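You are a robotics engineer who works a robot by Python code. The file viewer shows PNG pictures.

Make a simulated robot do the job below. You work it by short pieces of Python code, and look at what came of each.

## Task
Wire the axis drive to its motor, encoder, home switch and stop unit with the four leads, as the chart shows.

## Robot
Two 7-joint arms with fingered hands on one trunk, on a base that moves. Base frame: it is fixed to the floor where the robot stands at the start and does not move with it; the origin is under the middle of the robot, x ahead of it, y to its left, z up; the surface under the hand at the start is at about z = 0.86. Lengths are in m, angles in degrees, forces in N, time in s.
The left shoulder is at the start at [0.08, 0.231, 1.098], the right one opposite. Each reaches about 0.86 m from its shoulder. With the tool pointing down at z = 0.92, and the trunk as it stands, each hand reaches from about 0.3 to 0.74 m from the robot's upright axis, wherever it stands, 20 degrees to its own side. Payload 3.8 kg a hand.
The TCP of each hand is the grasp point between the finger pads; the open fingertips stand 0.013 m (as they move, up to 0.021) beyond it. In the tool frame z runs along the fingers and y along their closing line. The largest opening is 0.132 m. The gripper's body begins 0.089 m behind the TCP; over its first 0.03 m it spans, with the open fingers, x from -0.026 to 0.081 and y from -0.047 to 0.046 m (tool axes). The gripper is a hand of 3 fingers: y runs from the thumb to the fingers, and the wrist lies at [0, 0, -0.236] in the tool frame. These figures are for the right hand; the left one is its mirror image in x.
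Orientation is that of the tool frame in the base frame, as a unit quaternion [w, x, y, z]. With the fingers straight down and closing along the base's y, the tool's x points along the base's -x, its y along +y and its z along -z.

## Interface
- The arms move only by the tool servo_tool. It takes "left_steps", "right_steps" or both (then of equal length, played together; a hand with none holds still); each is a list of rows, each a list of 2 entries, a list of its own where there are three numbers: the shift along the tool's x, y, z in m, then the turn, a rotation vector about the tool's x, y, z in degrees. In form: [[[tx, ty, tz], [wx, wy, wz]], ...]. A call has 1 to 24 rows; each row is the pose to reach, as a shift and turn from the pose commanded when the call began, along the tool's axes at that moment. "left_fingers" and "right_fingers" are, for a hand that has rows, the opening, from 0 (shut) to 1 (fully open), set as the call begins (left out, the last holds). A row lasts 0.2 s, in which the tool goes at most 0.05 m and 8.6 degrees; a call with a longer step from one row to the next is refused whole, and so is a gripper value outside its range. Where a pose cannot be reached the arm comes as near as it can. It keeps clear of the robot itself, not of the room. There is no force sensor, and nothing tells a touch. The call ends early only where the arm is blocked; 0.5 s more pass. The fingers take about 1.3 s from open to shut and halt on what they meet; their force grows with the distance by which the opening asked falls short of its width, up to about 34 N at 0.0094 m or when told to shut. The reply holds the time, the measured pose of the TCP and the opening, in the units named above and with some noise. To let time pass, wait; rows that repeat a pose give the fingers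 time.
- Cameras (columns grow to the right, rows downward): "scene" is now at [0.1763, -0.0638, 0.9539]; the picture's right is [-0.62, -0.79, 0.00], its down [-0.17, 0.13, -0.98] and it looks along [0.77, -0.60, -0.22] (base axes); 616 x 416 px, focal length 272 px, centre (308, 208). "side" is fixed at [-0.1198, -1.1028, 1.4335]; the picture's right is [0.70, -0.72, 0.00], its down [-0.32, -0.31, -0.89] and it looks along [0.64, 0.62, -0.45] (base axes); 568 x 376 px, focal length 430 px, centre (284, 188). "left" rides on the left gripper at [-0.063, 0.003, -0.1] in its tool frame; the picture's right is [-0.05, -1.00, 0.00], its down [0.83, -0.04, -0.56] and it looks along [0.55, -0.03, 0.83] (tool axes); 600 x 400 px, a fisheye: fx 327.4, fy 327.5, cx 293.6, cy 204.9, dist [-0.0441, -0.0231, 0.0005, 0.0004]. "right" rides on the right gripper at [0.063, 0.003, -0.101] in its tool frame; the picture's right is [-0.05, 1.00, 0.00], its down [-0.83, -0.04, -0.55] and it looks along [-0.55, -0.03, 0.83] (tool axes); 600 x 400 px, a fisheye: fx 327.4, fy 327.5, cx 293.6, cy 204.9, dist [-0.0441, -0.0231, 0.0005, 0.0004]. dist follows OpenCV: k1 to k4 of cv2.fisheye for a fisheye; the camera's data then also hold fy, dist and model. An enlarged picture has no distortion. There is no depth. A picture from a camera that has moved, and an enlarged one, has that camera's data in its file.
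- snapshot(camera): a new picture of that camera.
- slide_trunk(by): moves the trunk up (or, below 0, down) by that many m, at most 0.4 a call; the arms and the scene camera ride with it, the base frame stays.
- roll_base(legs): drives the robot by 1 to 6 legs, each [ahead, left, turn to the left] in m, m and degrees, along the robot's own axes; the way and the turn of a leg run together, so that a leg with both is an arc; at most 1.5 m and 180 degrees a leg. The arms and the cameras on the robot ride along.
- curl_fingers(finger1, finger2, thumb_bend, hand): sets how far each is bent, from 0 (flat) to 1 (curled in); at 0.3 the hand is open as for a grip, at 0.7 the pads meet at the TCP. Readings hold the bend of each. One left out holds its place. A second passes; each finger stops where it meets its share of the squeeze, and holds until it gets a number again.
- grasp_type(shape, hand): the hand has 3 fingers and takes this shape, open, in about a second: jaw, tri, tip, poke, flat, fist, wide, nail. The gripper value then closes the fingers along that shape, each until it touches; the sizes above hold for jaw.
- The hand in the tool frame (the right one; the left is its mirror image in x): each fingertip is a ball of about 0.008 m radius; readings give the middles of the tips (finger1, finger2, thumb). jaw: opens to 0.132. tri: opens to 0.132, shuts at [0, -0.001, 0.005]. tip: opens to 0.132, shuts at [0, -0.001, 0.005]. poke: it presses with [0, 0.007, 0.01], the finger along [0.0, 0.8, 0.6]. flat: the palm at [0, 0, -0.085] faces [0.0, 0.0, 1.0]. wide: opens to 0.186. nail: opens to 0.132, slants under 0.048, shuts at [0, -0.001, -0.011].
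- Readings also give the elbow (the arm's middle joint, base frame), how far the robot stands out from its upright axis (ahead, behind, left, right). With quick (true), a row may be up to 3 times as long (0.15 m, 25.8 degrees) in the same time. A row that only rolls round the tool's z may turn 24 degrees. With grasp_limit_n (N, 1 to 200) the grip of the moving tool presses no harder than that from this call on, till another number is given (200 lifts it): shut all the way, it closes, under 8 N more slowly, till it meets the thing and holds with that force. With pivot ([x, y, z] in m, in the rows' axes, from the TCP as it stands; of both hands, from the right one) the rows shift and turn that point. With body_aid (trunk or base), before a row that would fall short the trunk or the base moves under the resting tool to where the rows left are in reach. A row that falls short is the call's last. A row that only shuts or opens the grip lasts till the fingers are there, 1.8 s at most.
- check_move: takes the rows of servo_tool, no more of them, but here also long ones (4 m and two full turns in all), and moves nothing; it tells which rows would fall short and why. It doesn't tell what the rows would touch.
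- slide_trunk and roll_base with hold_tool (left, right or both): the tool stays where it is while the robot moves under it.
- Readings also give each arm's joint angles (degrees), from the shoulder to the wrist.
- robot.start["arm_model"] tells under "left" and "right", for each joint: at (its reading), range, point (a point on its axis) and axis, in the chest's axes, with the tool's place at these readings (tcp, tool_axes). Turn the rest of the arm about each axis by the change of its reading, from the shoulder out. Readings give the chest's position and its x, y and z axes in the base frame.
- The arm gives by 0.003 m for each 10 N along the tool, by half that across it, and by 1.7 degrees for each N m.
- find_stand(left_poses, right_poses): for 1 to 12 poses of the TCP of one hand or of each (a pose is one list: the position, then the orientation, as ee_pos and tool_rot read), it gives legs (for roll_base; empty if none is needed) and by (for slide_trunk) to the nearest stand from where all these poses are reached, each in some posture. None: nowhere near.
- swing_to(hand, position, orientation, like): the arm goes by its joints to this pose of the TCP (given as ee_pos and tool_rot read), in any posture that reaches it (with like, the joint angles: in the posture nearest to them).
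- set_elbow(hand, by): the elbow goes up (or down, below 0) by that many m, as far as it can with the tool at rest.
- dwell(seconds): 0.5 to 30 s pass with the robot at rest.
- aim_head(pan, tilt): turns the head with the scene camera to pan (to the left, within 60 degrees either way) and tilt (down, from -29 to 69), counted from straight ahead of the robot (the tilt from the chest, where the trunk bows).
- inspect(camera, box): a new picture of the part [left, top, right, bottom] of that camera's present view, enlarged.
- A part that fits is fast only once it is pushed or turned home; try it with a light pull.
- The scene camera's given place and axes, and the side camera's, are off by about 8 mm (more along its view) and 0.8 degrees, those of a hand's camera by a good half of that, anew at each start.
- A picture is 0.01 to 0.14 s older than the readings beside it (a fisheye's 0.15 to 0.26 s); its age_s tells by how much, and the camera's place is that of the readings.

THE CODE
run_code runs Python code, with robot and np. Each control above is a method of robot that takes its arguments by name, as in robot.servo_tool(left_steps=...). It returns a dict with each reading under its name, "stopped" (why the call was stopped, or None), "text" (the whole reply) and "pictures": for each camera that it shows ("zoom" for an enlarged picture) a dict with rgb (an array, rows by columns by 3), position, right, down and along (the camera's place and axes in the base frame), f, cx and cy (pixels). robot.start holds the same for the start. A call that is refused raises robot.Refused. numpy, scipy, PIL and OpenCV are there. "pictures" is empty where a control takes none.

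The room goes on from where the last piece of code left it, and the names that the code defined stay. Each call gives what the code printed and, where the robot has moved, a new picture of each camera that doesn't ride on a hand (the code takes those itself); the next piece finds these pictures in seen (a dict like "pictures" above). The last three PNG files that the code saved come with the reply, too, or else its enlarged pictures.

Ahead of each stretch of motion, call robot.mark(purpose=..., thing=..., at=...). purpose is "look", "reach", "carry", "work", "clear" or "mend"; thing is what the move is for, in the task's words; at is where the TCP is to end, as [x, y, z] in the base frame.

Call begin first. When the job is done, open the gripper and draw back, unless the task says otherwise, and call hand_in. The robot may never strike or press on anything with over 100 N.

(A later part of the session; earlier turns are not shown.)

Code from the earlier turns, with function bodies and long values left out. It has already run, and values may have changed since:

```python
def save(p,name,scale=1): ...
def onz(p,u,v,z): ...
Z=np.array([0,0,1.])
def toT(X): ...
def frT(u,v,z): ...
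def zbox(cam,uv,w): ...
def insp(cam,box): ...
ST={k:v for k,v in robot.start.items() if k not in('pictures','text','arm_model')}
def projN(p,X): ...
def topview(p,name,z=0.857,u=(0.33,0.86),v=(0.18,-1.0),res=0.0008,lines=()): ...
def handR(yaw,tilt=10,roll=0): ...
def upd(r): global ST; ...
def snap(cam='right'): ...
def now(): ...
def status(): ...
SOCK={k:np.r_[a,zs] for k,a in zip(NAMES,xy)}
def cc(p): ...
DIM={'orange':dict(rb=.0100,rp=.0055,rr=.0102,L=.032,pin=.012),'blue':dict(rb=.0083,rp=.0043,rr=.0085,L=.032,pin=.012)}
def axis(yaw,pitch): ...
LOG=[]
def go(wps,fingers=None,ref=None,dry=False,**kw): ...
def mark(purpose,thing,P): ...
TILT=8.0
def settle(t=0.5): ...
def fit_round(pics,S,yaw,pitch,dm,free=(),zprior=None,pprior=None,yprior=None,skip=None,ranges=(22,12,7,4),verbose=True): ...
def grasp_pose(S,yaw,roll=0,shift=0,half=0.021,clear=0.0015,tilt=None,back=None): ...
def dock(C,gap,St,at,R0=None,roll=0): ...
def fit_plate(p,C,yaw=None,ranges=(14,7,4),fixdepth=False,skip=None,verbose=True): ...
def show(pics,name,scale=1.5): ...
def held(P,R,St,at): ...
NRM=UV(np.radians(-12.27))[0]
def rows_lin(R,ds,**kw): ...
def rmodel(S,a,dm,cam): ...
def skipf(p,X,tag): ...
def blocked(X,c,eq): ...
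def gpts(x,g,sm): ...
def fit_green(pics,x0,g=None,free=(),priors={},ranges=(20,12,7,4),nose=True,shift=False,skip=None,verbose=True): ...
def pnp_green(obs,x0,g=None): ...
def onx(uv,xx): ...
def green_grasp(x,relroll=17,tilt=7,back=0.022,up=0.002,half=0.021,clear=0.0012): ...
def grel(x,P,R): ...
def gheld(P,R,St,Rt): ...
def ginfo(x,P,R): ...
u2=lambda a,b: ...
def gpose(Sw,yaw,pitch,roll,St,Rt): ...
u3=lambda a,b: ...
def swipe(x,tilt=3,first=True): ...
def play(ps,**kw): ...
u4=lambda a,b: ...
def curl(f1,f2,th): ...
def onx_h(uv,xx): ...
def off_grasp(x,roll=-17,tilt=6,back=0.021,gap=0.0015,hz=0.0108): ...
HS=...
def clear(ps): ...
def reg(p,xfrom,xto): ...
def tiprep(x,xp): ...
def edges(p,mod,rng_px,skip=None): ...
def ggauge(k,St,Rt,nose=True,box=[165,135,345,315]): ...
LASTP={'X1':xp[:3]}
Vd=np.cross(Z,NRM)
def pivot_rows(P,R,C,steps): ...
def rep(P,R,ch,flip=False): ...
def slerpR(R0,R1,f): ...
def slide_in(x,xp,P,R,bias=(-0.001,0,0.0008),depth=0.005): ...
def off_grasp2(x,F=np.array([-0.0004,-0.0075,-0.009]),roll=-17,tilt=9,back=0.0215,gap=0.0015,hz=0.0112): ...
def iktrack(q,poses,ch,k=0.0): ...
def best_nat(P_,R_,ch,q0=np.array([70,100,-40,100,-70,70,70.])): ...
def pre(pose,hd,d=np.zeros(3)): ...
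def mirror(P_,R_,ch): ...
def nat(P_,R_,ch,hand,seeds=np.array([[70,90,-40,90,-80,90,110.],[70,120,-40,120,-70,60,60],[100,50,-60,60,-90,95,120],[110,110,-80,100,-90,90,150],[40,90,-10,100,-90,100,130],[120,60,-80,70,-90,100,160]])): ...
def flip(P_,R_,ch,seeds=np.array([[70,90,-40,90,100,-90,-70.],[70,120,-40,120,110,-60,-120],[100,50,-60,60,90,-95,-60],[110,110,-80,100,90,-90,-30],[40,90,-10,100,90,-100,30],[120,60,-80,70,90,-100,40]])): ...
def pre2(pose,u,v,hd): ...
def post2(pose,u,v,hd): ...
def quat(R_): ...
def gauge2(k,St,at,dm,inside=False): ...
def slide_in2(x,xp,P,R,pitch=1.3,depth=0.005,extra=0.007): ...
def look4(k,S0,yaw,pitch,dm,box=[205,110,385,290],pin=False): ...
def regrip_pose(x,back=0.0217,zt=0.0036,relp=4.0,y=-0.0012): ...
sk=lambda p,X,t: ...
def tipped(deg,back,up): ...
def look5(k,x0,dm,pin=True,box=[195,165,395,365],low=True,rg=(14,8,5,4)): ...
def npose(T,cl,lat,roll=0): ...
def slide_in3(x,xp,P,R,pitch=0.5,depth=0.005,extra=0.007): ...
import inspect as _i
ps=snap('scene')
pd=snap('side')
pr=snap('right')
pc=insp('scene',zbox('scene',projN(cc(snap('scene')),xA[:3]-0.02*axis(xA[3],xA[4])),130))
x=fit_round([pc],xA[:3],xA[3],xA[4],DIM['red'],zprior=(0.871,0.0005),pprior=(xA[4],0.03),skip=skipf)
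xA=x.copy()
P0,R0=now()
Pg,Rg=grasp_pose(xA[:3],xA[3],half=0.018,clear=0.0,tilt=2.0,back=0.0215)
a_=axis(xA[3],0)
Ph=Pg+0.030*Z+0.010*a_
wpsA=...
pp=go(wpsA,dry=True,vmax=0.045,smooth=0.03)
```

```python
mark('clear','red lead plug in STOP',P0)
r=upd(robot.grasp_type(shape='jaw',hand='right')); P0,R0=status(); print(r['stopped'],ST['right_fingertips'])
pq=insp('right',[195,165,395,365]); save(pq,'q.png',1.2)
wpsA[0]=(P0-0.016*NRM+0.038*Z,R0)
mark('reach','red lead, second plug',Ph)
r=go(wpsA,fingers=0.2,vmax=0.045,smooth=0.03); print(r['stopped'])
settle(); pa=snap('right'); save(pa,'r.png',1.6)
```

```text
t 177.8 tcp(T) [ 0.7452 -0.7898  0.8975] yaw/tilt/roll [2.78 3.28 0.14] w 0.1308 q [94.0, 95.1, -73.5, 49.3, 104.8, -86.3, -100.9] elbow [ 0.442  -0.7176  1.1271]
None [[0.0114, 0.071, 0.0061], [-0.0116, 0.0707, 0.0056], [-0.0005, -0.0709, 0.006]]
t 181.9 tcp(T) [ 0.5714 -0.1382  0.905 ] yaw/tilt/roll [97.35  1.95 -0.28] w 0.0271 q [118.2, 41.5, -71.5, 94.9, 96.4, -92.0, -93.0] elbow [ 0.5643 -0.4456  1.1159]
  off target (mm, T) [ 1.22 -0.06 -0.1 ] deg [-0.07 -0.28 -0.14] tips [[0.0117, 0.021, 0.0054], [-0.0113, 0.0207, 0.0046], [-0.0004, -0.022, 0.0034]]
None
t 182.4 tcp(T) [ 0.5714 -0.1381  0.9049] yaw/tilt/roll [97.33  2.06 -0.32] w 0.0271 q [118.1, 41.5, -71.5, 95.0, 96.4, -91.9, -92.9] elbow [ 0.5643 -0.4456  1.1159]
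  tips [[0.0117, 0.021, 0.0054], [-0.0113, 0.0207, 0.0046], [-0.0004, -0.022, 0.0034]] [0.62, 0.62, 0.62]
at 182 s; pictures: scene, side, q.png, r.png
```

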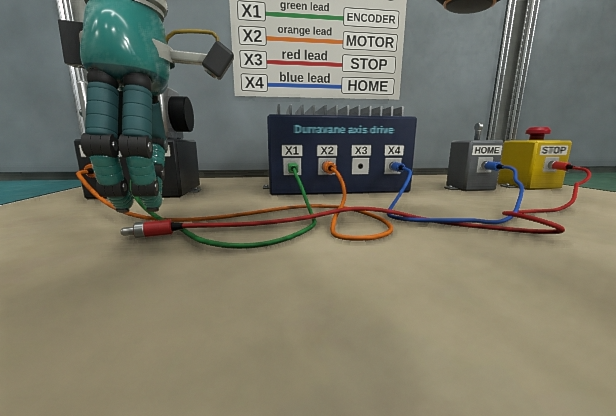

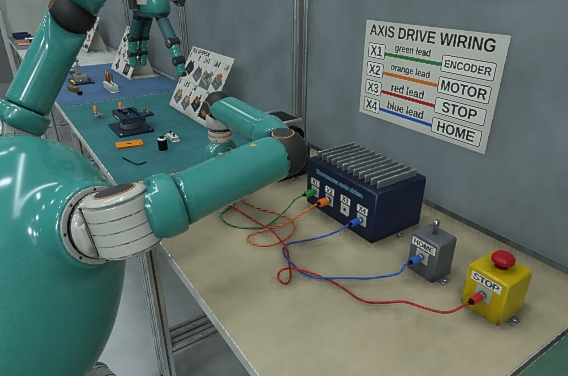

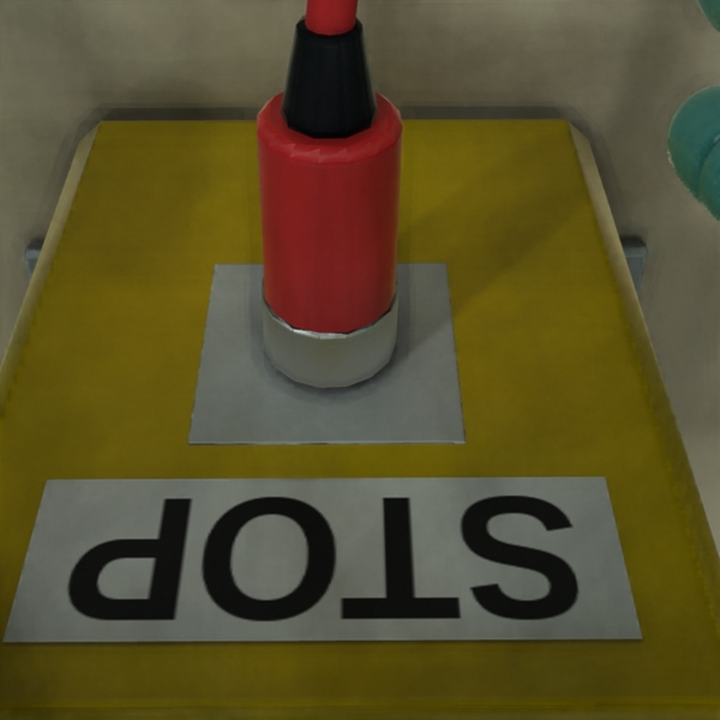

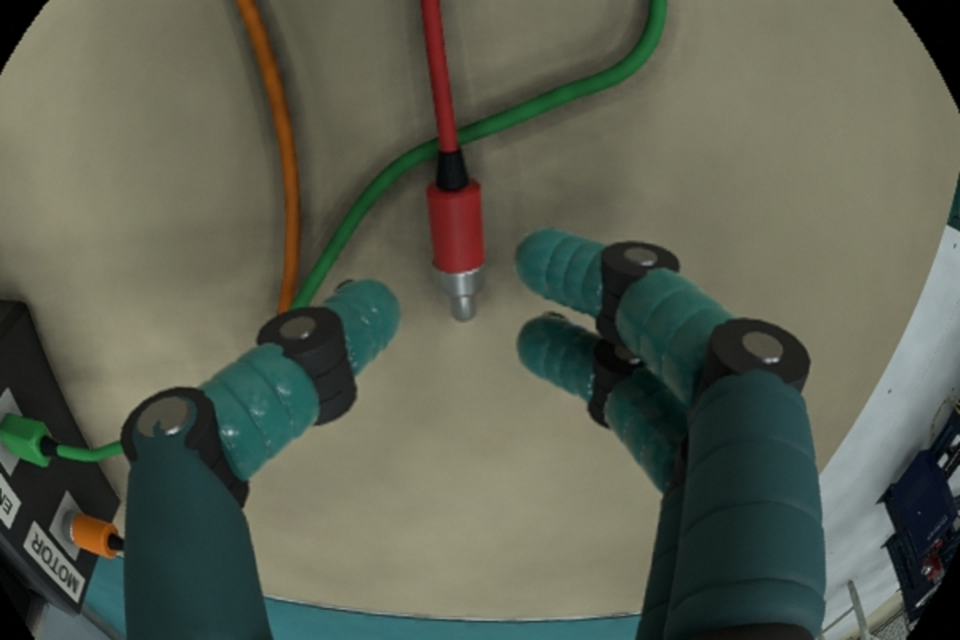

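```python
pa=insp('right',[195,60,375,240]); 
x=fit_round([pa],xA[:3],xA[3],xA[4],DIM['red'],zprior=(0.8692,0.0005),pprior=(xA[4],0.01),skip=skipf); 
x2=fit_round([pa],x[:3],x[3],x[4],DIM['red'],pprior=(xA[4],0.01),skip=skipf,ranges=(7,4)); show([pa],'a.png',1.5)
pf=snap('right'); c=cc(pf)
# green cord in the plug's frame
a_=axis(x[3],0); l_=np.cross(Z,a_)
for uv in [(305,298),(325,262),(350,225),(375,190),(400,165),(430,148),(470,133),(520,112),(570,92)]:
    out=[]
    for z in (0.8645,0.870,0.876):
        X=onz(c,np.array(uv)/1.6,z); out.append(np.round([(X-x[:3])@a_*1000,(X-x[:3])@l_*1000],1))
    print(uv,out)
pc=insp('scene',zbox('scene',projN(cc(snap('scene')),xA[:3]-0.02*axis(xA[3],xA[4])),130)); save(pc,'b.png',1.5)
```

```text
S(T) [ 0.5709 -0.1252  0.8693] yaw 97.97 pitch -2.12 {} med 0.32 n 96 sig [0.06 0.17 0.26] [0.15 0.29]
S(T) [ 0.5709 -0.1252  0.8693] yaw 97.97 pitch -2.14 {} med 0.36 n 87 sig [0.06 0.19 0.31] [0.15 0.3 ]
Traceback (most recent call last):
  File "code157", line 10, in <module>
    X=onz(c,np.array(uv)/1.6,z); out.append(np.round([(X-x[:3])@a_*1000,(X-x[:3])@l_*1000],1))
TypeError: onz() missing 1 required positional argument: 'z'
at 182 s; pictures: a.png
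```

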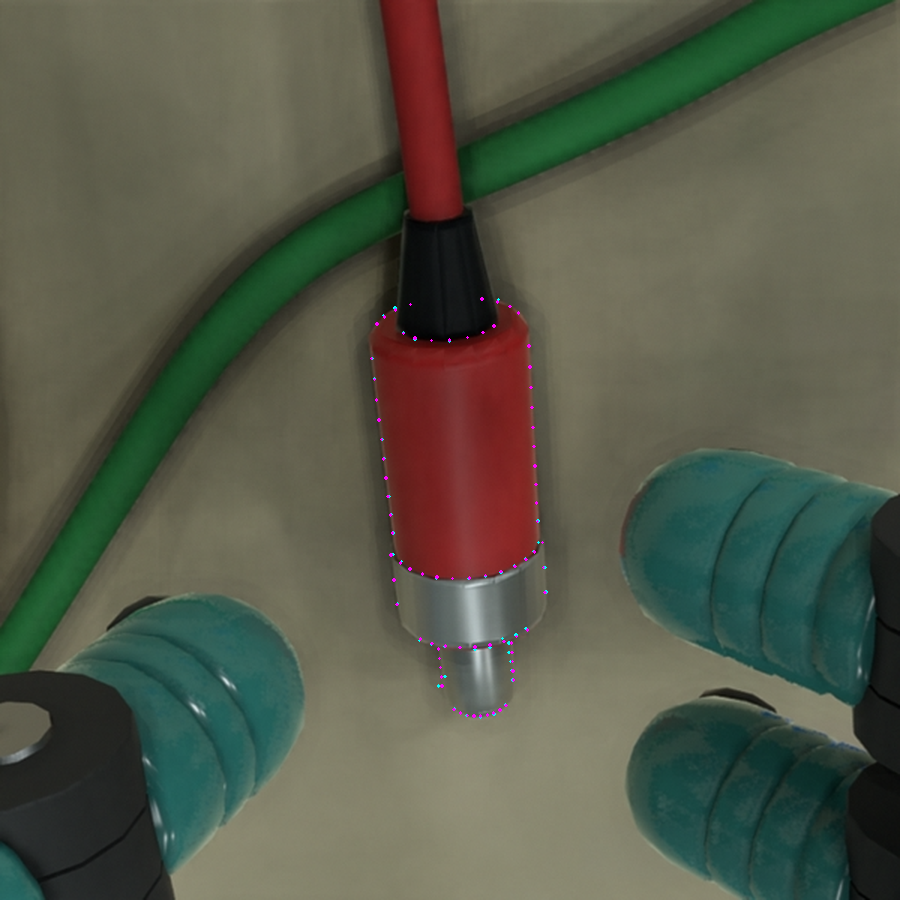

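```python
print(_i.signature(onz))
for uv in [(305,298),(325,262),(350,225),(375,190),(400,165),(430,148),(470,133),(520,112),(570,92)]:
    out=[]
    for z in (0.8645,0.870,0.876):
        X=onz(c,uv[0]/1.6,uv[1]/1.6,z); out.append(np.round([(X-x[:3])@a_*1000,(X-x[:3])@l_*1000],1))
    print(uv,out)
pc=insp('scene',zbox('scene',projN(cc(snap('scene')),xA[:3]-0.02*axis(xA[3],xA[4])),130)); save(pc,'b.png',1.5)
```

```text
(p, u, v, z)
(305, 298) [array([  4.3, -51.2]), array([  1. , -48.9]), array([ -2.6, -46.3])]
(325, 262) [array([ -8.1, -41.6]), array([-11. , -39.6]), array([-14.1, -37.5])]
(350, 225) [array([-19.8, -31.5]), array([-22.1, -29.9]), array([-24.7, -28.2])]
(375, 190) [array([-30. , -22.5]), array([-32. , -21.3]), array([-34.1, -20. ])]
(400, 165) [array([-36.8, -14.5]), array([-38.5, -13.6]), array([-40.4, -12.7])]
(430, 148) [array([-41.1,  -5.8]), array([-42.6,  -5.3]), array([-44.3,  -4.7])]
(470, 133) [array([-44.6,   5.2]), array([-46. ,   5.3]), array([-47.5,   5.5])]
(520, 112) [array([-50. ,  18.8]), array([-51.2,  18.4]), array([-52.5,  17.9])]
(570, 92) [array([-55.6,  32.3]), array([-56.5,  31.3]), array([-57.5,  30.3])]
at 182 s; pictures: b.png
```

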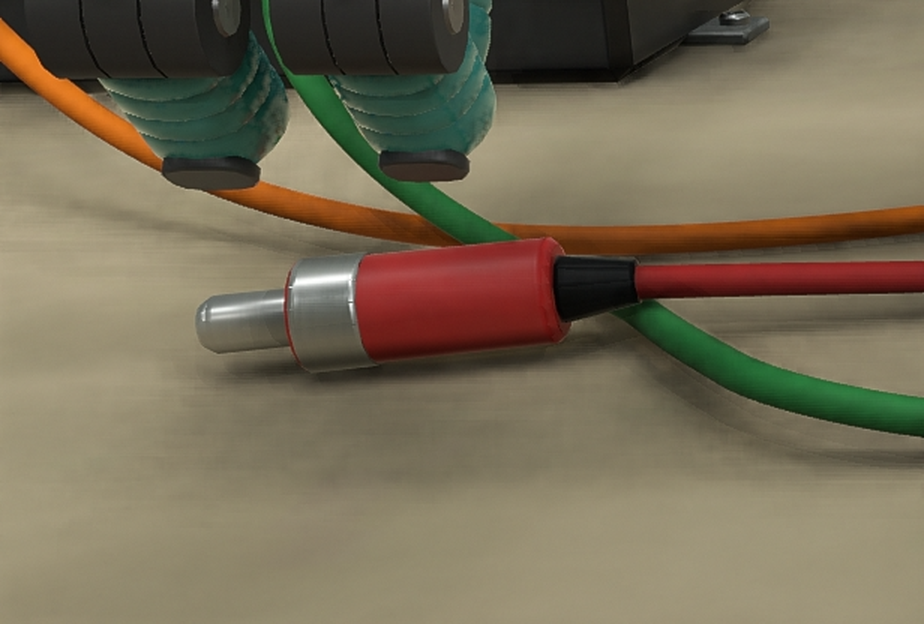

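```python
xA=x.copy()
Pg,Rg=grasp_pose(xA[:3],xA[3],shift=0.001,half=0.019,clear=0.0,tilt=2.2,back=0.023); print(toT(Pg))
mark('reach','red lead, second plug',Pg)
P,R=play([(Pg+0.018*Z+0.008*a_,Rg),(Pg+0.008*Z+0.0055*a_,Rg),(Pg+0.002*Z+0.003*a_,Rg),(Pg,Rg)],right_fingers=0.17)
P,R=settle()
pa=insp('right',[195,110,385,300]); 
x=fit_round([pa],xA[:3],xA[3],xA[4],DIM['red'],pprior=(xA[4],0.02),skip=skipf,ranges=(14,7,4)); show([pa],'a.png',1.5)
print('in tool',R.T@(x[:3]-P),R.T@axis(x[3],x[4]))
pc=insp('scene',zbox('scene',projN(cc(snap('scene')),xA[:3]-0.02*axis(xA[3],xA[4])),130)); save(pc,'b.png',1.5)
```

```text
[ 0.5725 -0.1484  0.8752]
t 183.4 tcp(T) [ 0.5725 -0.1482  0.8758] yaw/tilt/roll [97.7   2.16  0.24] w 0.0226 q [114.7, 42.6, -72.4, 97.0, 94.0, -89.7, -93.6] elbow [ 0.5664 -0.4591  1.1001]
  off [-0.06  0.13  0.67]
t 183.9 tcp(T) [ 0.5724 -0.1483  0.8759] yaw/tilt/roll [97.71  2.11  0.26] w 0.0221 q [114.7, 42.6, -72.4, 97.0, 94.1, -89.8, -93.6] elbow [ 0.5664 -0.4591  1.1001]
  tips [[0.0119, 0.0187, 0.0066], [-0.0121, 0.0183, 0.005], [0.0003, -0.0203, 0.0041]] [0.63, 0.64, 0.63]
S(T) [ 0.5729 -0.1243  0.8693] yaw 97.39 pitch -2.42 {} med 0.58 n 86 sig [0.08 0.27 0.29] [0.17 0.29]
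in tool [-0.0235 -0.0037  0.0074] [-0.9969 -0.0057  0.0791]
at 184 s; pictures: scene, side, a.png, b.png
```

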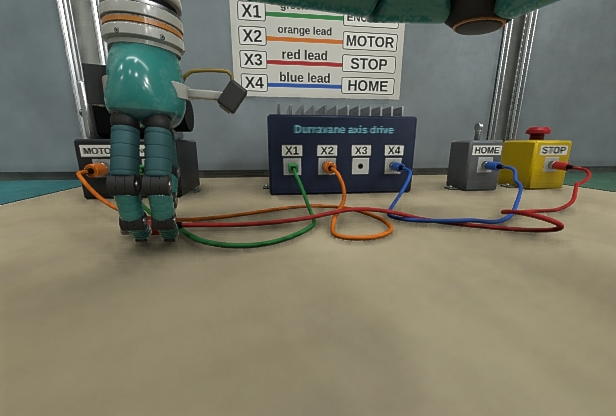

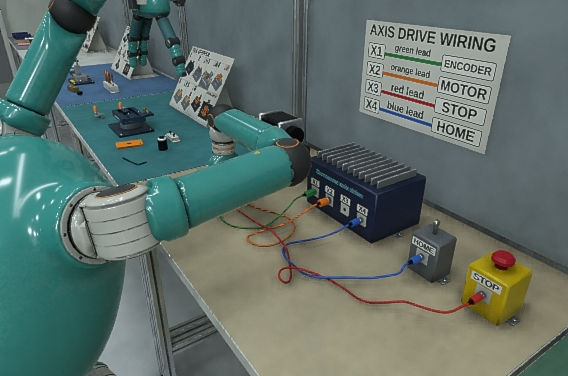

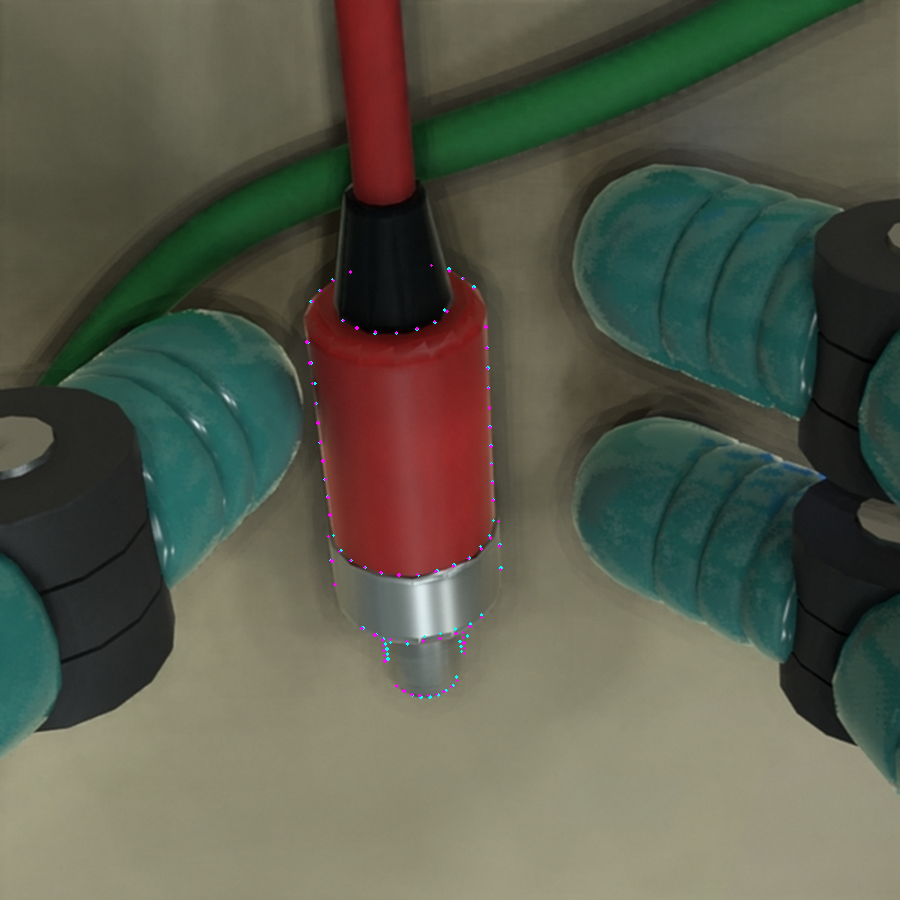

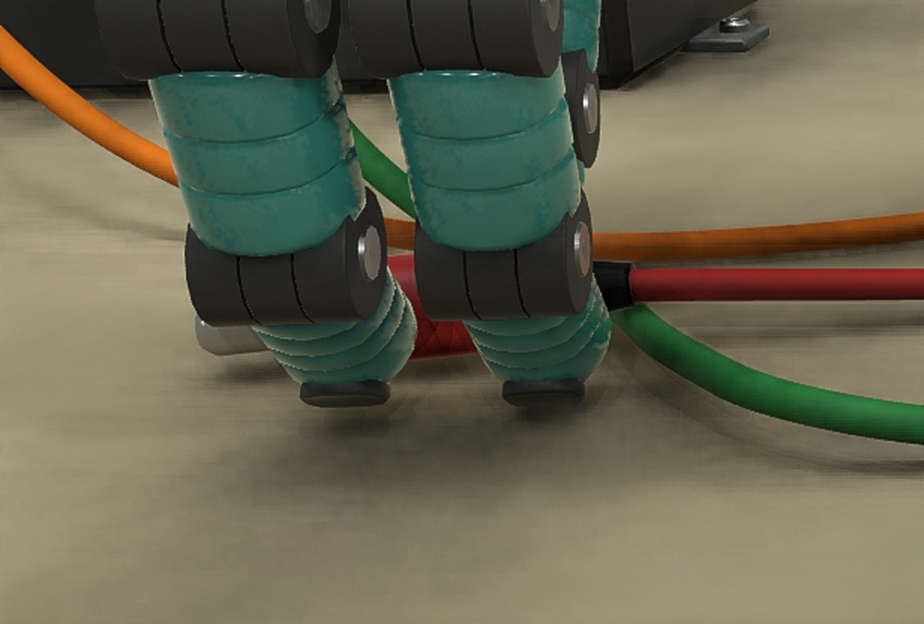

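```python
d=R@np.array([0,-0.0018,0.0008])
rows_lin(R,[d,d,d],right_fingers=0.0)
P,R=settle()
pa=insp('right',[195,110,385,300]); 
x=fit_round([pa],x[:3],x[3],x[4],DIM['red'],pprior=(x[4],0.03),skip=skipf,ranges=(14,7,4)); show([pa],'a.png',1.5)
St,at=R.T@(x[:3]-P),R.T@axis(x[3],x[4]); print('in tool',St,at,'axis z at x=0 %.4f'%(St[2]-St[0]*at[2]/at[0]))
pc=insp('scene',zbox('scene',projN(cc(snap('scene')),xA[:3]-0.02*axis(xA[3],xA[4])),130)); save(pc,'b.png',1.5)
```

```text
t 185.0 tcp(T) [ 0.5732 -0.1474  0.8747] yaw/tilt/roll [97.8   2.17  0.16] w 0.01 q [114.7, 42.6, -72.4, 96.7, 94.0, -89.8, -93.9] elbow [ 0.5682 -0.4571  1.1007]
  asked (mm,T) [ 1.78  0.27 -0.81] went [ 0.72  0.87 -1.13] tips [[0.0117, 0.011, 0.0054], [-0.0121, 0.0122, 0.0045], [0.0003, -0.0127, 0.0028]]
t 185.5 tcp(T) [ 0.5731 -0.1474  0.8748] yaw/tilt/roll [97.81  2.25  0.1 ] w 0.0098 q [114.6, 42.6, -72.4, 96.8, 94.0, -89.7, -93.9] elbow [ 0.5682 -0.4571  1.1007]
  tips [[0.0117, 0.011, 0.0054], [-0.0121, 0.0122, 0.0045], [-0.0003, -0.0116, 0.0029]] [0.69, 0.68, 0.67]
S(T) [ 0.5712 -0.118   0.8641] yaw 95.23 pitch 1.90 {} med 0.84 n 65 sig [0.11 0.54 0.57] [0.21 0.51]
in tool [-0.0289 -0.0021  0.0119] [-0.999  -0.0448  0.0059] axis z at x=0 0.0118
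at 186 s; pictures: scene, side, a.png, b.png
```

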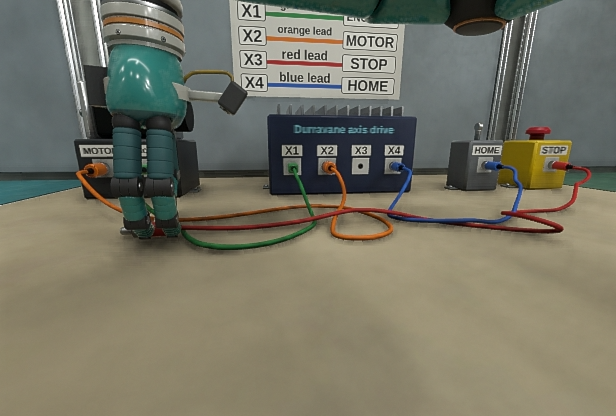

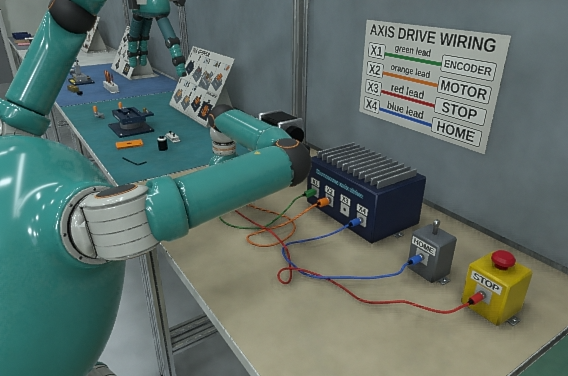

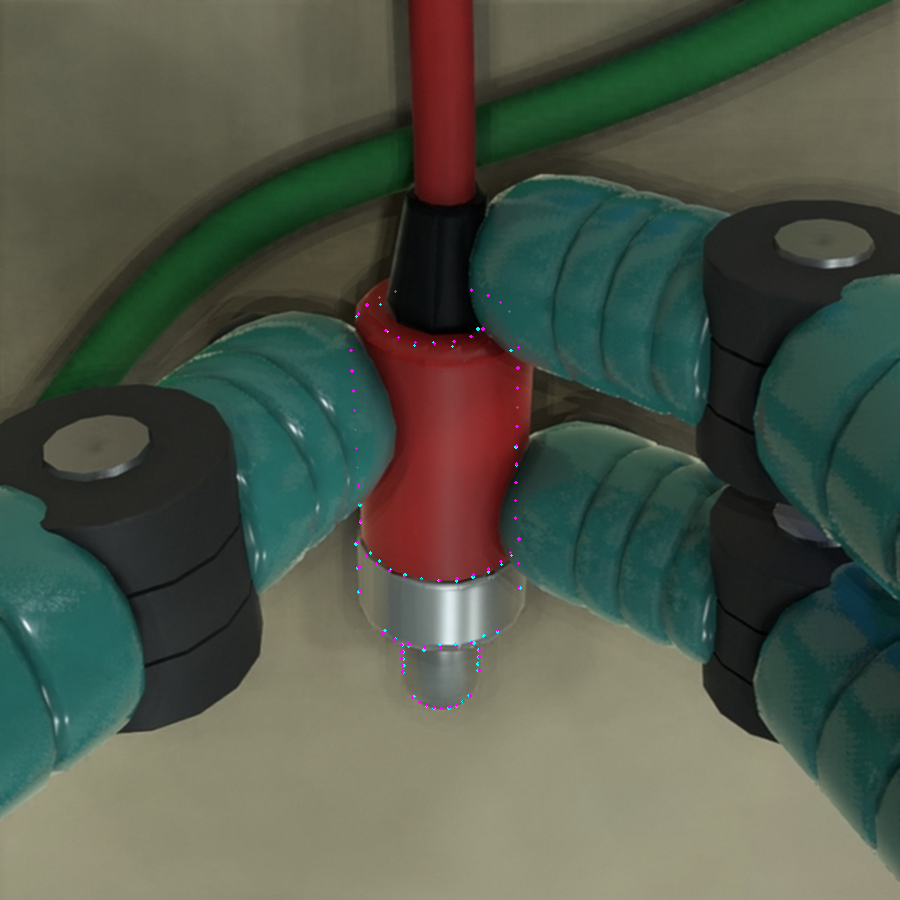

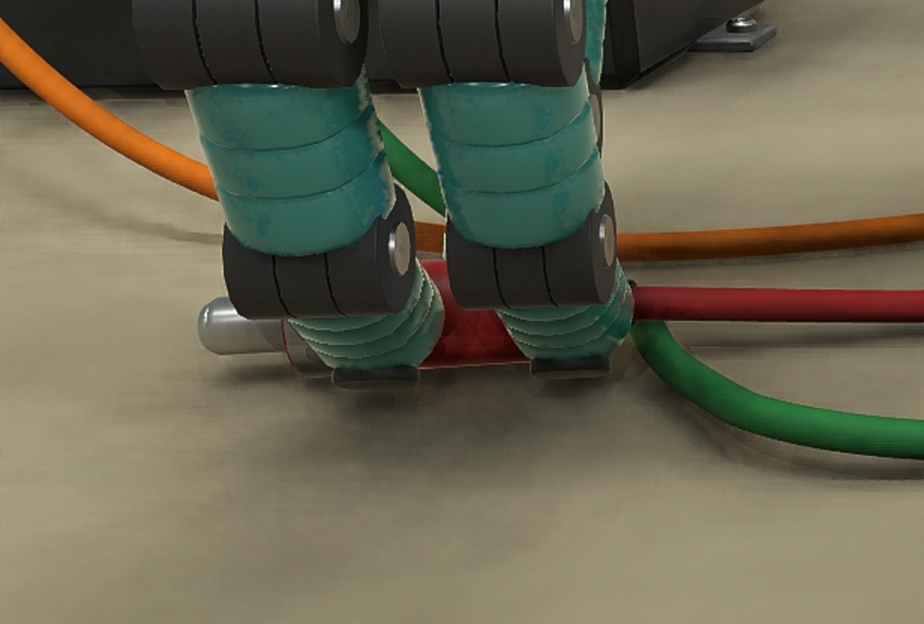

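```python
x=fit_round([pa],xA[:3]+0.0005*NRM,np.radians(95.5),0.0,DIM['red'],zprior=(0.8692,0.0003),pprior=(0,0.01),skip=skipf,ranges=(12,7,4)); show([pa],'a.png',1.5)
St,at=R.T@(x[:3]-P),R.T@axis(x[3],x[4]); print('in tool',St,at,'axis z at x=0 %.4f'%(St[2]-St[0]*at[2]/at[0]))
print(toT(P), [np.round(toT(P+R@np.array(t)),4) for t in ST['right_fingertips']])
for l in LOG[-3:]: print(l[:700]); print()
pw=insp('scene',zbox('scene',projN(cc(snap('scene')),xA[:3]-0.02*axis(xA[3],xA[4])),70)); save(pw,'b.png',1.5)
```

```text
S(T) [ 0.5712 -0.1231  0.8692] yaw 94.19 pitch -0.26 {} med 0.48 n 73 sig [0.08 0.21 0.22] [0.21 0.28]
in tool [-0.0242 -0.0015  0.0066] [-0.9971 -0.0631  0.0437] axis z at x=0 0.0056
[ 0.5731 -0.1474  0.8748] [array([ 0.5637, -0.1603,  0.869 ]), array([ 0.5593, -0.1369,  0.8708]), array([ 0.5845, -0.1455,  0.8719])]
clock: 181.9
left_ee_pos: [0.3419, -0.3209, 1.2717]
left_tool_rot: [0.0, -0.019, 1.0, 0.0]
left_gripper_width: 0.1318
left_shape: jaw
left_bend: [0.3, 0.3, 0.3]
left_fingertips: [[-0.0114, 0.074, 0.0056], [0.0122, 0.0738, 0.005], [0.0005, -0.0752, 0.004]]
left_joint angles: [169.9, 34.6, -73.2, 68.4, -40.0, 115.7, -2.9]
left_elbow: [0.3025, -0.0612, 1.3578]
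right_ee_pos: [0.5288, -0.258, 0.9045]
right_tool_rot: [0.014, -0.675, 0.737, 0.01]
right_gripper_width: 0.0271
right_shape: jaw
right_bend: [0.62, 0.62, 0.62]
right_fingertips: [[0.0117, 0.021, 0.0054], [-0.0113, 0.0207, 0.0046], [-0.0004, -0.022, 0.0034]]
right_joint angles: [118.2, 41.5, -71.5, 94.9, 96.4, -92.0, -93.0]
right_elbow: [0

clock: 183.4
left_ee_pos: [0.342, -0.3208, 1.2717]
left_tool_rot: [0.0, -0.02, 1.0, 0.0]
left_gripper_width: 0.1318
left_shape: jaw
left_bend: [0.3, 0.3, 0.3]
left_fingertips: [[-0.0114, 0.074, 0.0056], [0.0122, 0.0738, 0.005], [0.0005, -0.0752, 0.004]]
left_joint angles: [169.9, 34.6, -73.2, 68.5, -39.9, 115.6, -2.9]
left_elbow: [0.3025, -0.0612, 1.3578]
right_ee_pos: [0.5285, -0.2666, 0.8755]
right_tool_rot: [0.014, -0.678, 0.734, 0.014]
right_gripper_width: 0.0226
right_shape: jaw
right_bend: [0.63, 0.64, 0.63]
right_fingertips: [[0.0119, 0.0187, 0.0066], [-0.0121, 0.0183, 0.005], [0.0003, -0.0203, 0.0041]]
right_joint angles: [114.7, 42.6, -72.4, 97.0, 94.0, -89.7, -93.6]
right_elbow: [0

clock: 185.0
left_ee_pos: [0.3422, -0.3208, 1.2715]
left_tool_rot: [-0.001, -0.018, 1.0, 0.0]
left_gripper_width: 0.1318
left_shape: jaw
left_bend: [0.3, 0.3, 0.3]
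left_fingertips: [[-0.0114, 0.074, 0.0056], [0.0122, 0.0738, 0.005], [0.0005, -0.0752, 0.004]]
left_joint angles: [169.9, 34.6, -73.2, 68.5, -40.0, 115.6, -2.9]
left_elbow: [0.3025, -0.0612, 1.3578]
right_ee_pos: [0.5286, -0.2672, 0.8745]
right_tool_rot: [0.012, -0.679, 0.734, 0.013]
right_gripper_width: 0.01
right_shape: jaw
right_bend: [0.69, 0.68, 0.67]
right_fingertips: [[0.0117, 0.011, 0.0054], [-0.0121, 0.0122, 0.0045], [0.0003, -0.0127, 0.0028]]
right_joint angles: [114.7, 42.6, -72.4, 96.7, 94.0, -89.8, -93.9]
right_elbow:
at 186 s; pictures: a.png, b.png
```

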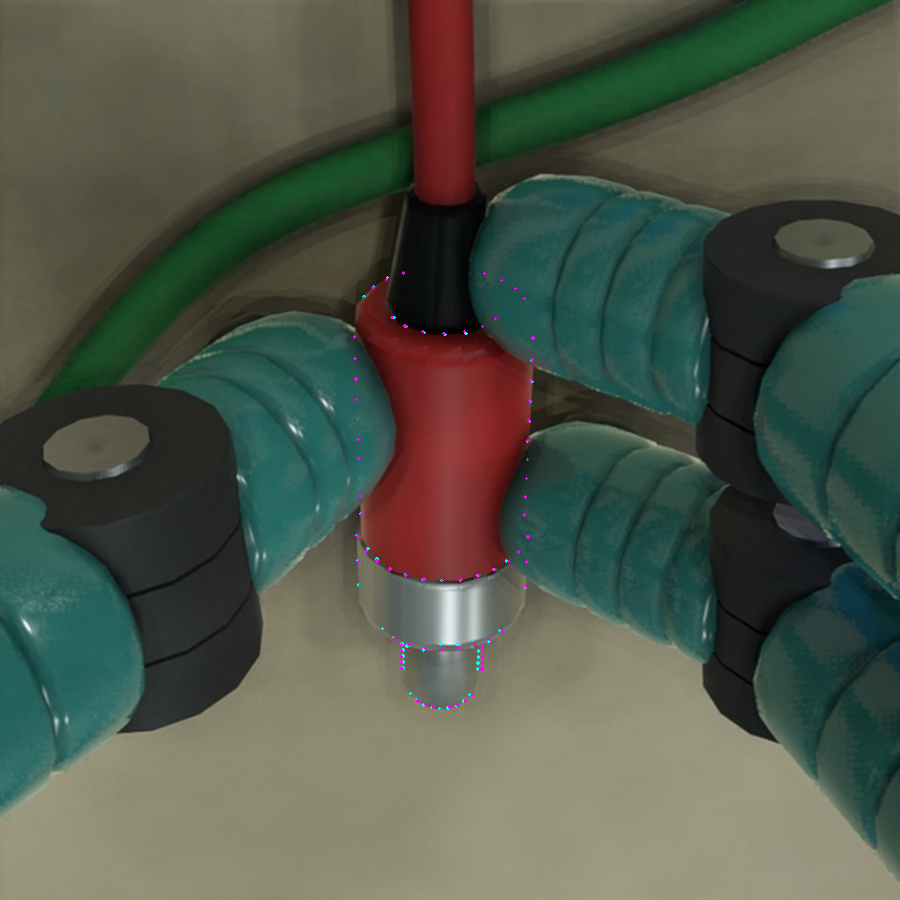

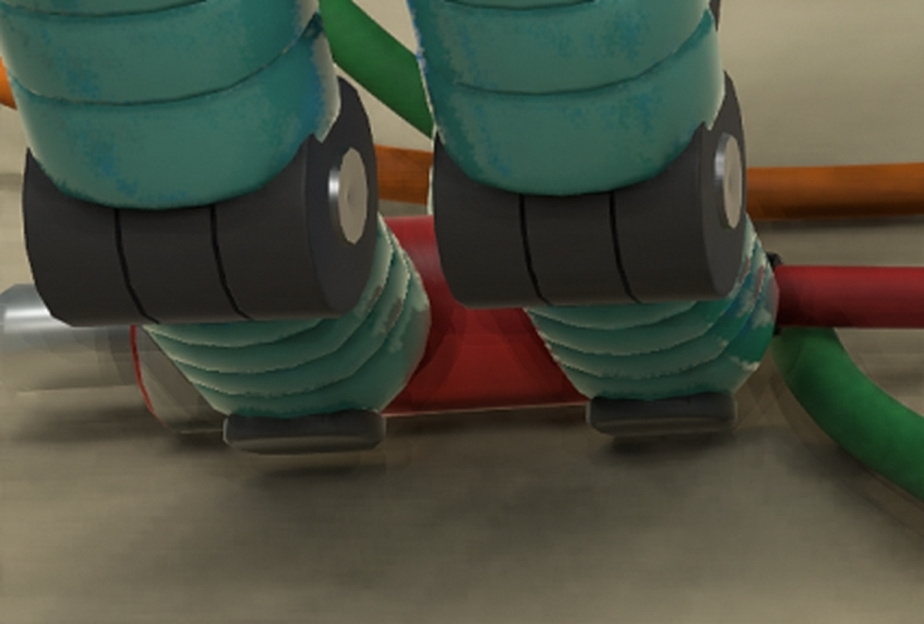

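```python
P,R=now()
C=SOCK['X3'].copy(); C[2]=0.9118
print({k:np.round(toT(v),4) for k,v in LASTP.items()})
Pd,Rd=dock(C,0.024,St,at,R0=handR(0,3,0))
print(toT(Pd))
wps=[(P+0.045*Z+0.004*NRM,R),(frT(0.635,-0.27,0.95),slerpR(R,Rd,0.5)),(Pd-0.035*NRM+0.024*Z+0.012*Vd,slerpR(R,Rd,0.97)),(Pd-0.008*NRM+0.003*Z,Rd),(Pd,Rd)]
pp=go(wps,dry=True,vmax=0.03,wmax=7,smooth=0.04)
for P_,R_ in pp: print(np.round(toT(P_),3),np.round(toT(P_+R_@St+0.012*R_@at),3))
clear(pp)
```

```text
{'X1': array([ 0.7691, -0.2923,  0.9111]), 'ENC': array([ 0.7684, -0.0677,  0.9105]), 'X4': array([ 0.7694, -0.4714,  0.9115]), 'HOME': array([ 0.7685, -0.6504,  0.9114]), 'STOP': array([ 0.7703, -0.7908,  0.9109])}
[ 0.7196 -0.4104  0.9173]
18 every row is in reach
right fingertips at the last pose, as now bent (base frame): [[0.608, -0.542, 0.912], [0.632, -0.545, 0.913], [0.617, -0.567, 0.915]]
[ 0.575 -0.148  0.891] [ 0.572 -0.111  0.886]
[ 0.579 -0.152  0.913] [ 0.577 -0.116  0.908]
[ 0.585 -0.165  0.924] [ 0.587 -0.129  0.918]
[ 0.593 -0.182  0.928] [ 0.599 -0.146  0.923]
[ 0.601 -0.199  0.933] [ 0.611 -0.164  0.927]
[ 0.61  -0.216  0.937] [ 0.623 -0.183  0.931]
[ 0.618 -0.234  0.941] [ 0.635 -0.202  0.935]
[ 0.626 -0.251  0.945] [ 0.647 -0.221  0.94 ]
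[ 0.634 -0.268  0.948] [ 0.658 -0.241  0.943]
[ 0.641 -0.287  0.949] [ 0.669 -0.263  0.943]
[ 0.649 -0.306  0.948] [ 0.679 -0.285  0.942]
[ 0.656 -0.325  0.946] [ 0.688 -0.308  0.941]
[ 0.664 -0.344  0.945] [ 0.698 -0.331  0.939]
[ 0.671 -0.364  0.944] [ 0.706 -0.354  0.938]
[ 0.679 -0.382  0.942] [ 0.715 -0.377  0.936]
[ 0.691 -0.398  0.936] [ 0.728 -0.396  0.93 ]
[ 0.711 -0.408  0.923] [ 0.747 -0.407  0.917]
[ 0.72  -0.41   0.917] [ 0.756 -0.41   0.912]
  clearance: face 0.0187 (wrist), table 0.0342 (thumb hub)
at 186 s; pictures: scene, side
```

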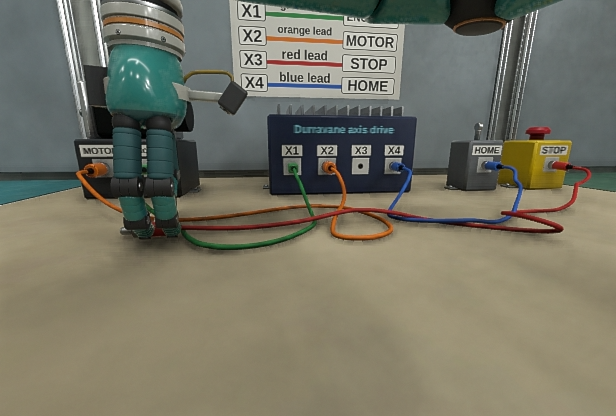

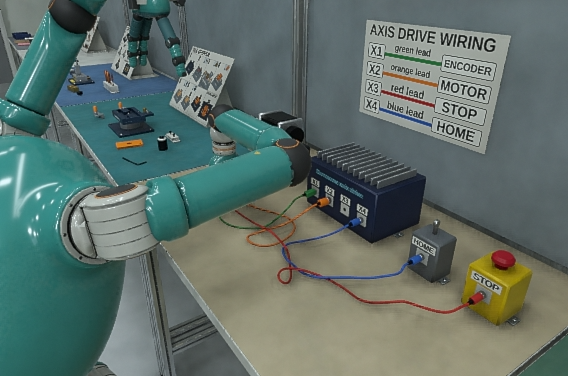

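```python
mark('carry','red lead plug to X3',Pd)
r=go(wps,vmax=0.03,wmax=7,smooth=0.04); print(r['stopped'])
P,R=settle()
LASTP['X3']=frT(0.7693,-0.4115,0.9114)
x0=held(P,R,St,at)
P,R,x,xp,St2,at2=look4('X3',x0[:3],x0[3],x0[4],DIM['red'],box=[205,110,385,290],pin=True)
save(snap('right'),'r.png',1.5)
```

```text
t 189.6 tcp(T) [ 0.7227 -0.4112  0.9179] yaw/tilt/roll [ 3.79  2.56 -0.19] w 0.0097 q [110.0, 76.2, -72.7, 90.6, 97.2, -91.3, -39.4] elbow [ 0.5139 -0.6353  1.1344]
  off target (mm, T) [ 3.11 -0.8   0.57] deg [-0.21 -0.02  0.14] tips [[0.0117, 0.011, 0.0054], [-0.0121, 0.0122, 0.0045], [-0.0003, -0.0116, 0.0029]]
None
t 190.1 tcp(T) [ 0.7229 -0.4109  0.9177] yaw/tilt/roll [ 3.82  2.58 -0.22] w 0.0097 q [109.9, 76.2, -72.7, 90.6, 97.1, -91.3, -39.4] elbow [ 0.5167 -0.6367  1.1337]
  tips [[0.0117, 0.011, 0.0054], [-0.0121, 0.0122, 0.0045], [-0.0003, -0.0116, 0.0029]] [0.69, 0.68, 0.67]
 plate right [ 0.7693 -0.4115  0.9114] vs map (mm) [-0.  0. -0.] yaw -12.33 med 0.05 n 24
S(T) [ 0.7523 -0.4111  0.908 ] yaw -1.04 pitch 5.38 {} med 0.59 n 64 sig [0.51 0.13 0.49] [0.22 0.56]
 hand camera: shoulder [-16.97   0.38  -3.33]
S(T) [ 0.7531 -0.4111  0.9072] yaw -1.06 pitch 5.98 {} med 0.84 n 75 sig [0.09 0.06 0.08] [0.19 0.23]
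 both: shoulder [-16.14   0.4   -4.16] tip [-4.21  0.18 -2.91]
 in tool [-0.0296 -0.0022  0.0119] [-0.9946 -0.0851 -0.0591] axis z at x=0: 0.0137
at 190 s; pictures: scene, side, a.png, b.png, r.png
```

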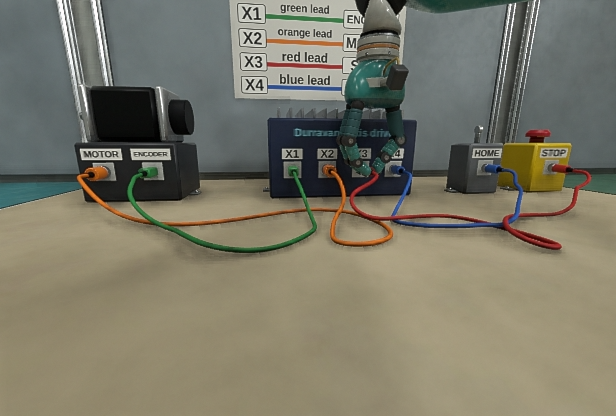

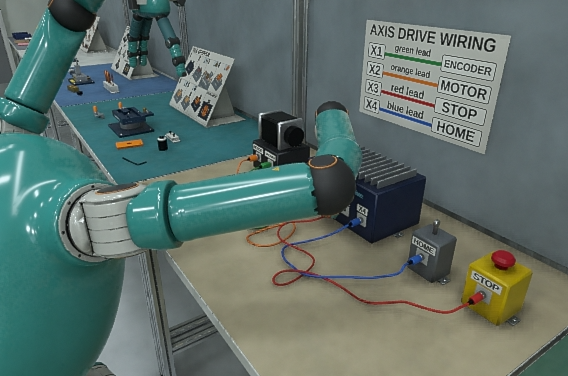

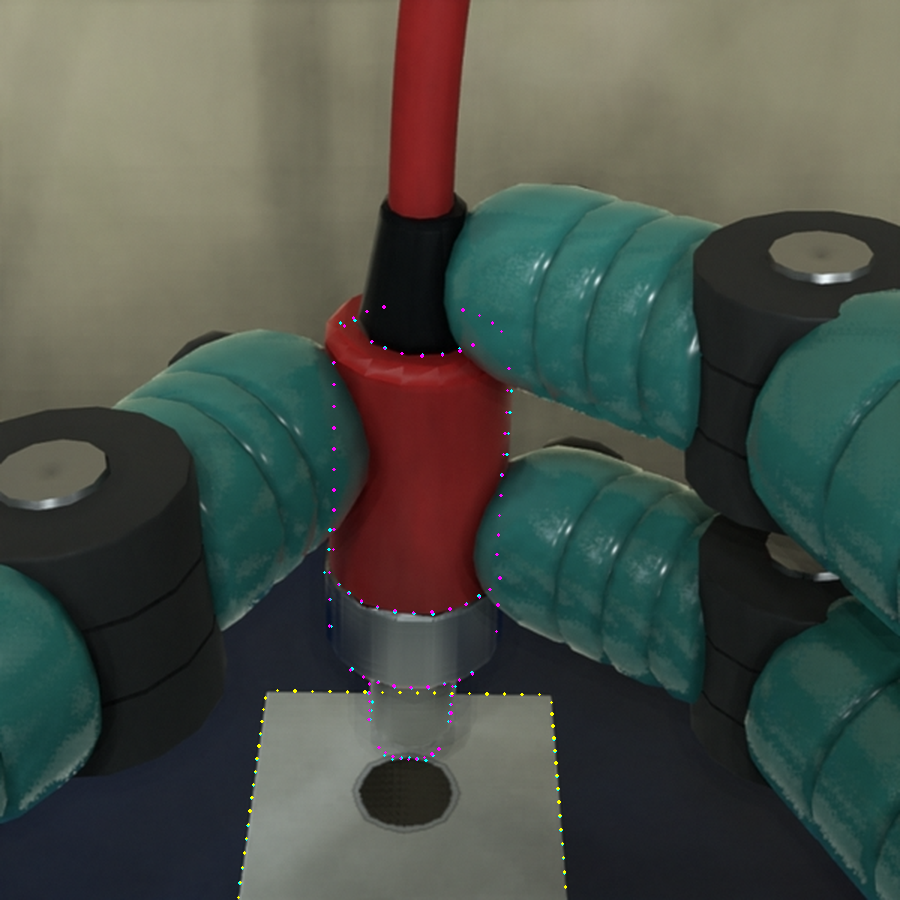

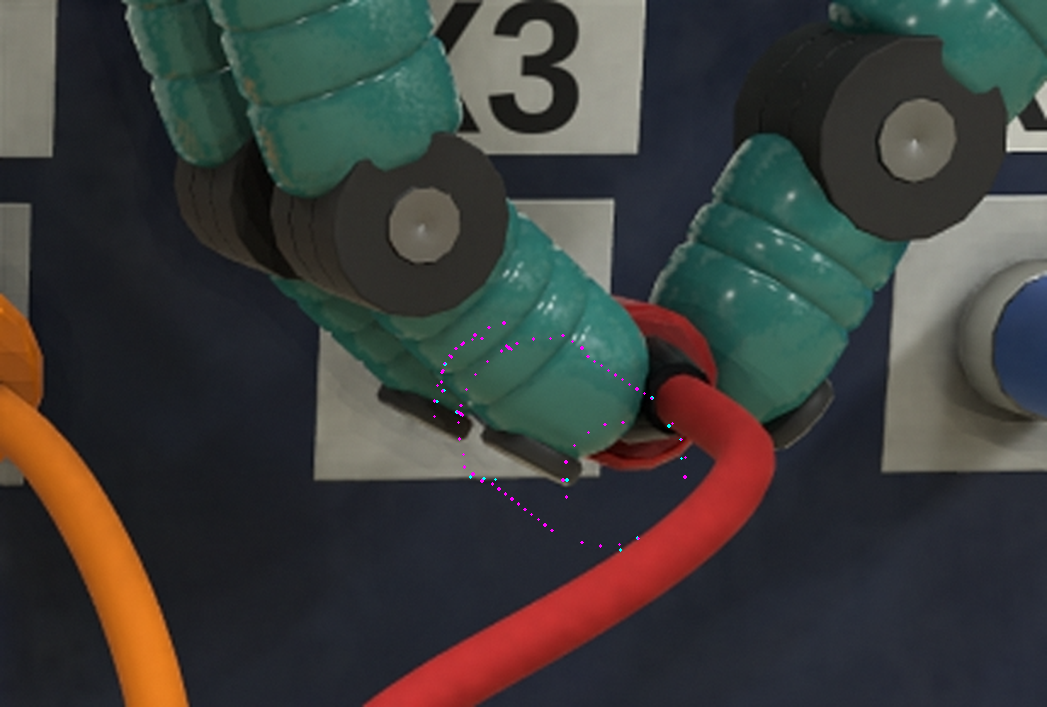

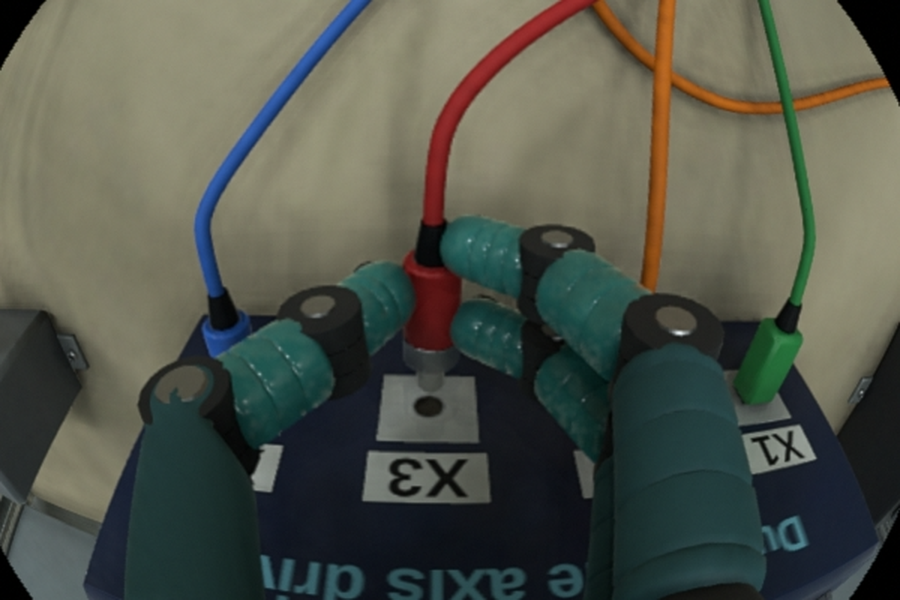

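```python
P,R=now()
pb=insp('right',[195,110,385,300])
pp_=insp('right',[205,150,385,330])
skp=lambda p,X,t:skipf(p,X,t)
xp=fit_plate(pp_,SOCK['X3'],ranges=(30,16),fixdepth=True,skip=skp,verbose=False); xp=fit_plate(pp_,xp[:3],ranges=(12,7,4),skip=skp); LASTP['X3']=xp[:3]
pc=insp('scene',zbox('scene',projN(cc(snap('scene')),SOCK['X3']-0.02*NRM),60)); xs=fit_plate(pc,SOCK['X3'],ranges=(14,7,4),fixdepth=True); pcr=reg(pc,xs,xp)
x0=held(P,R,St,at); print(toT(x0[:3]-xp[:3])*1000,np.degrees(x0[3:]))
def over(p,x):
    c=cc(p); p['_m']=projN(c,np.array([m[0] for m in rmodel(x[:3],axis(x[3],x[4]),DIM['red'],c['position'])])); p['_e']=[]
over(pb,x0); over(pcr,x0); show([pb],'a.png',1.5); show([pcr],'b.png',1.7); show([pp_],'c.png',1.5)
```

```text
plate right [ 0.7694 -0.4115  0.9113] vs map (mm) [ 0.22 -0.   -0.19] yaw -12.24 med 0.07 n 59
 plate scene [ 0.768  -0.4107  0.9132] vs map (mm) [-0.08 -0.39  0.34] yaw -12.20 med 0.31 n 37
[-21.9592   0.7089   0.9675] [0.2048 0.0882]
at 190 s; pictures: a.png, b.png, c.png
```

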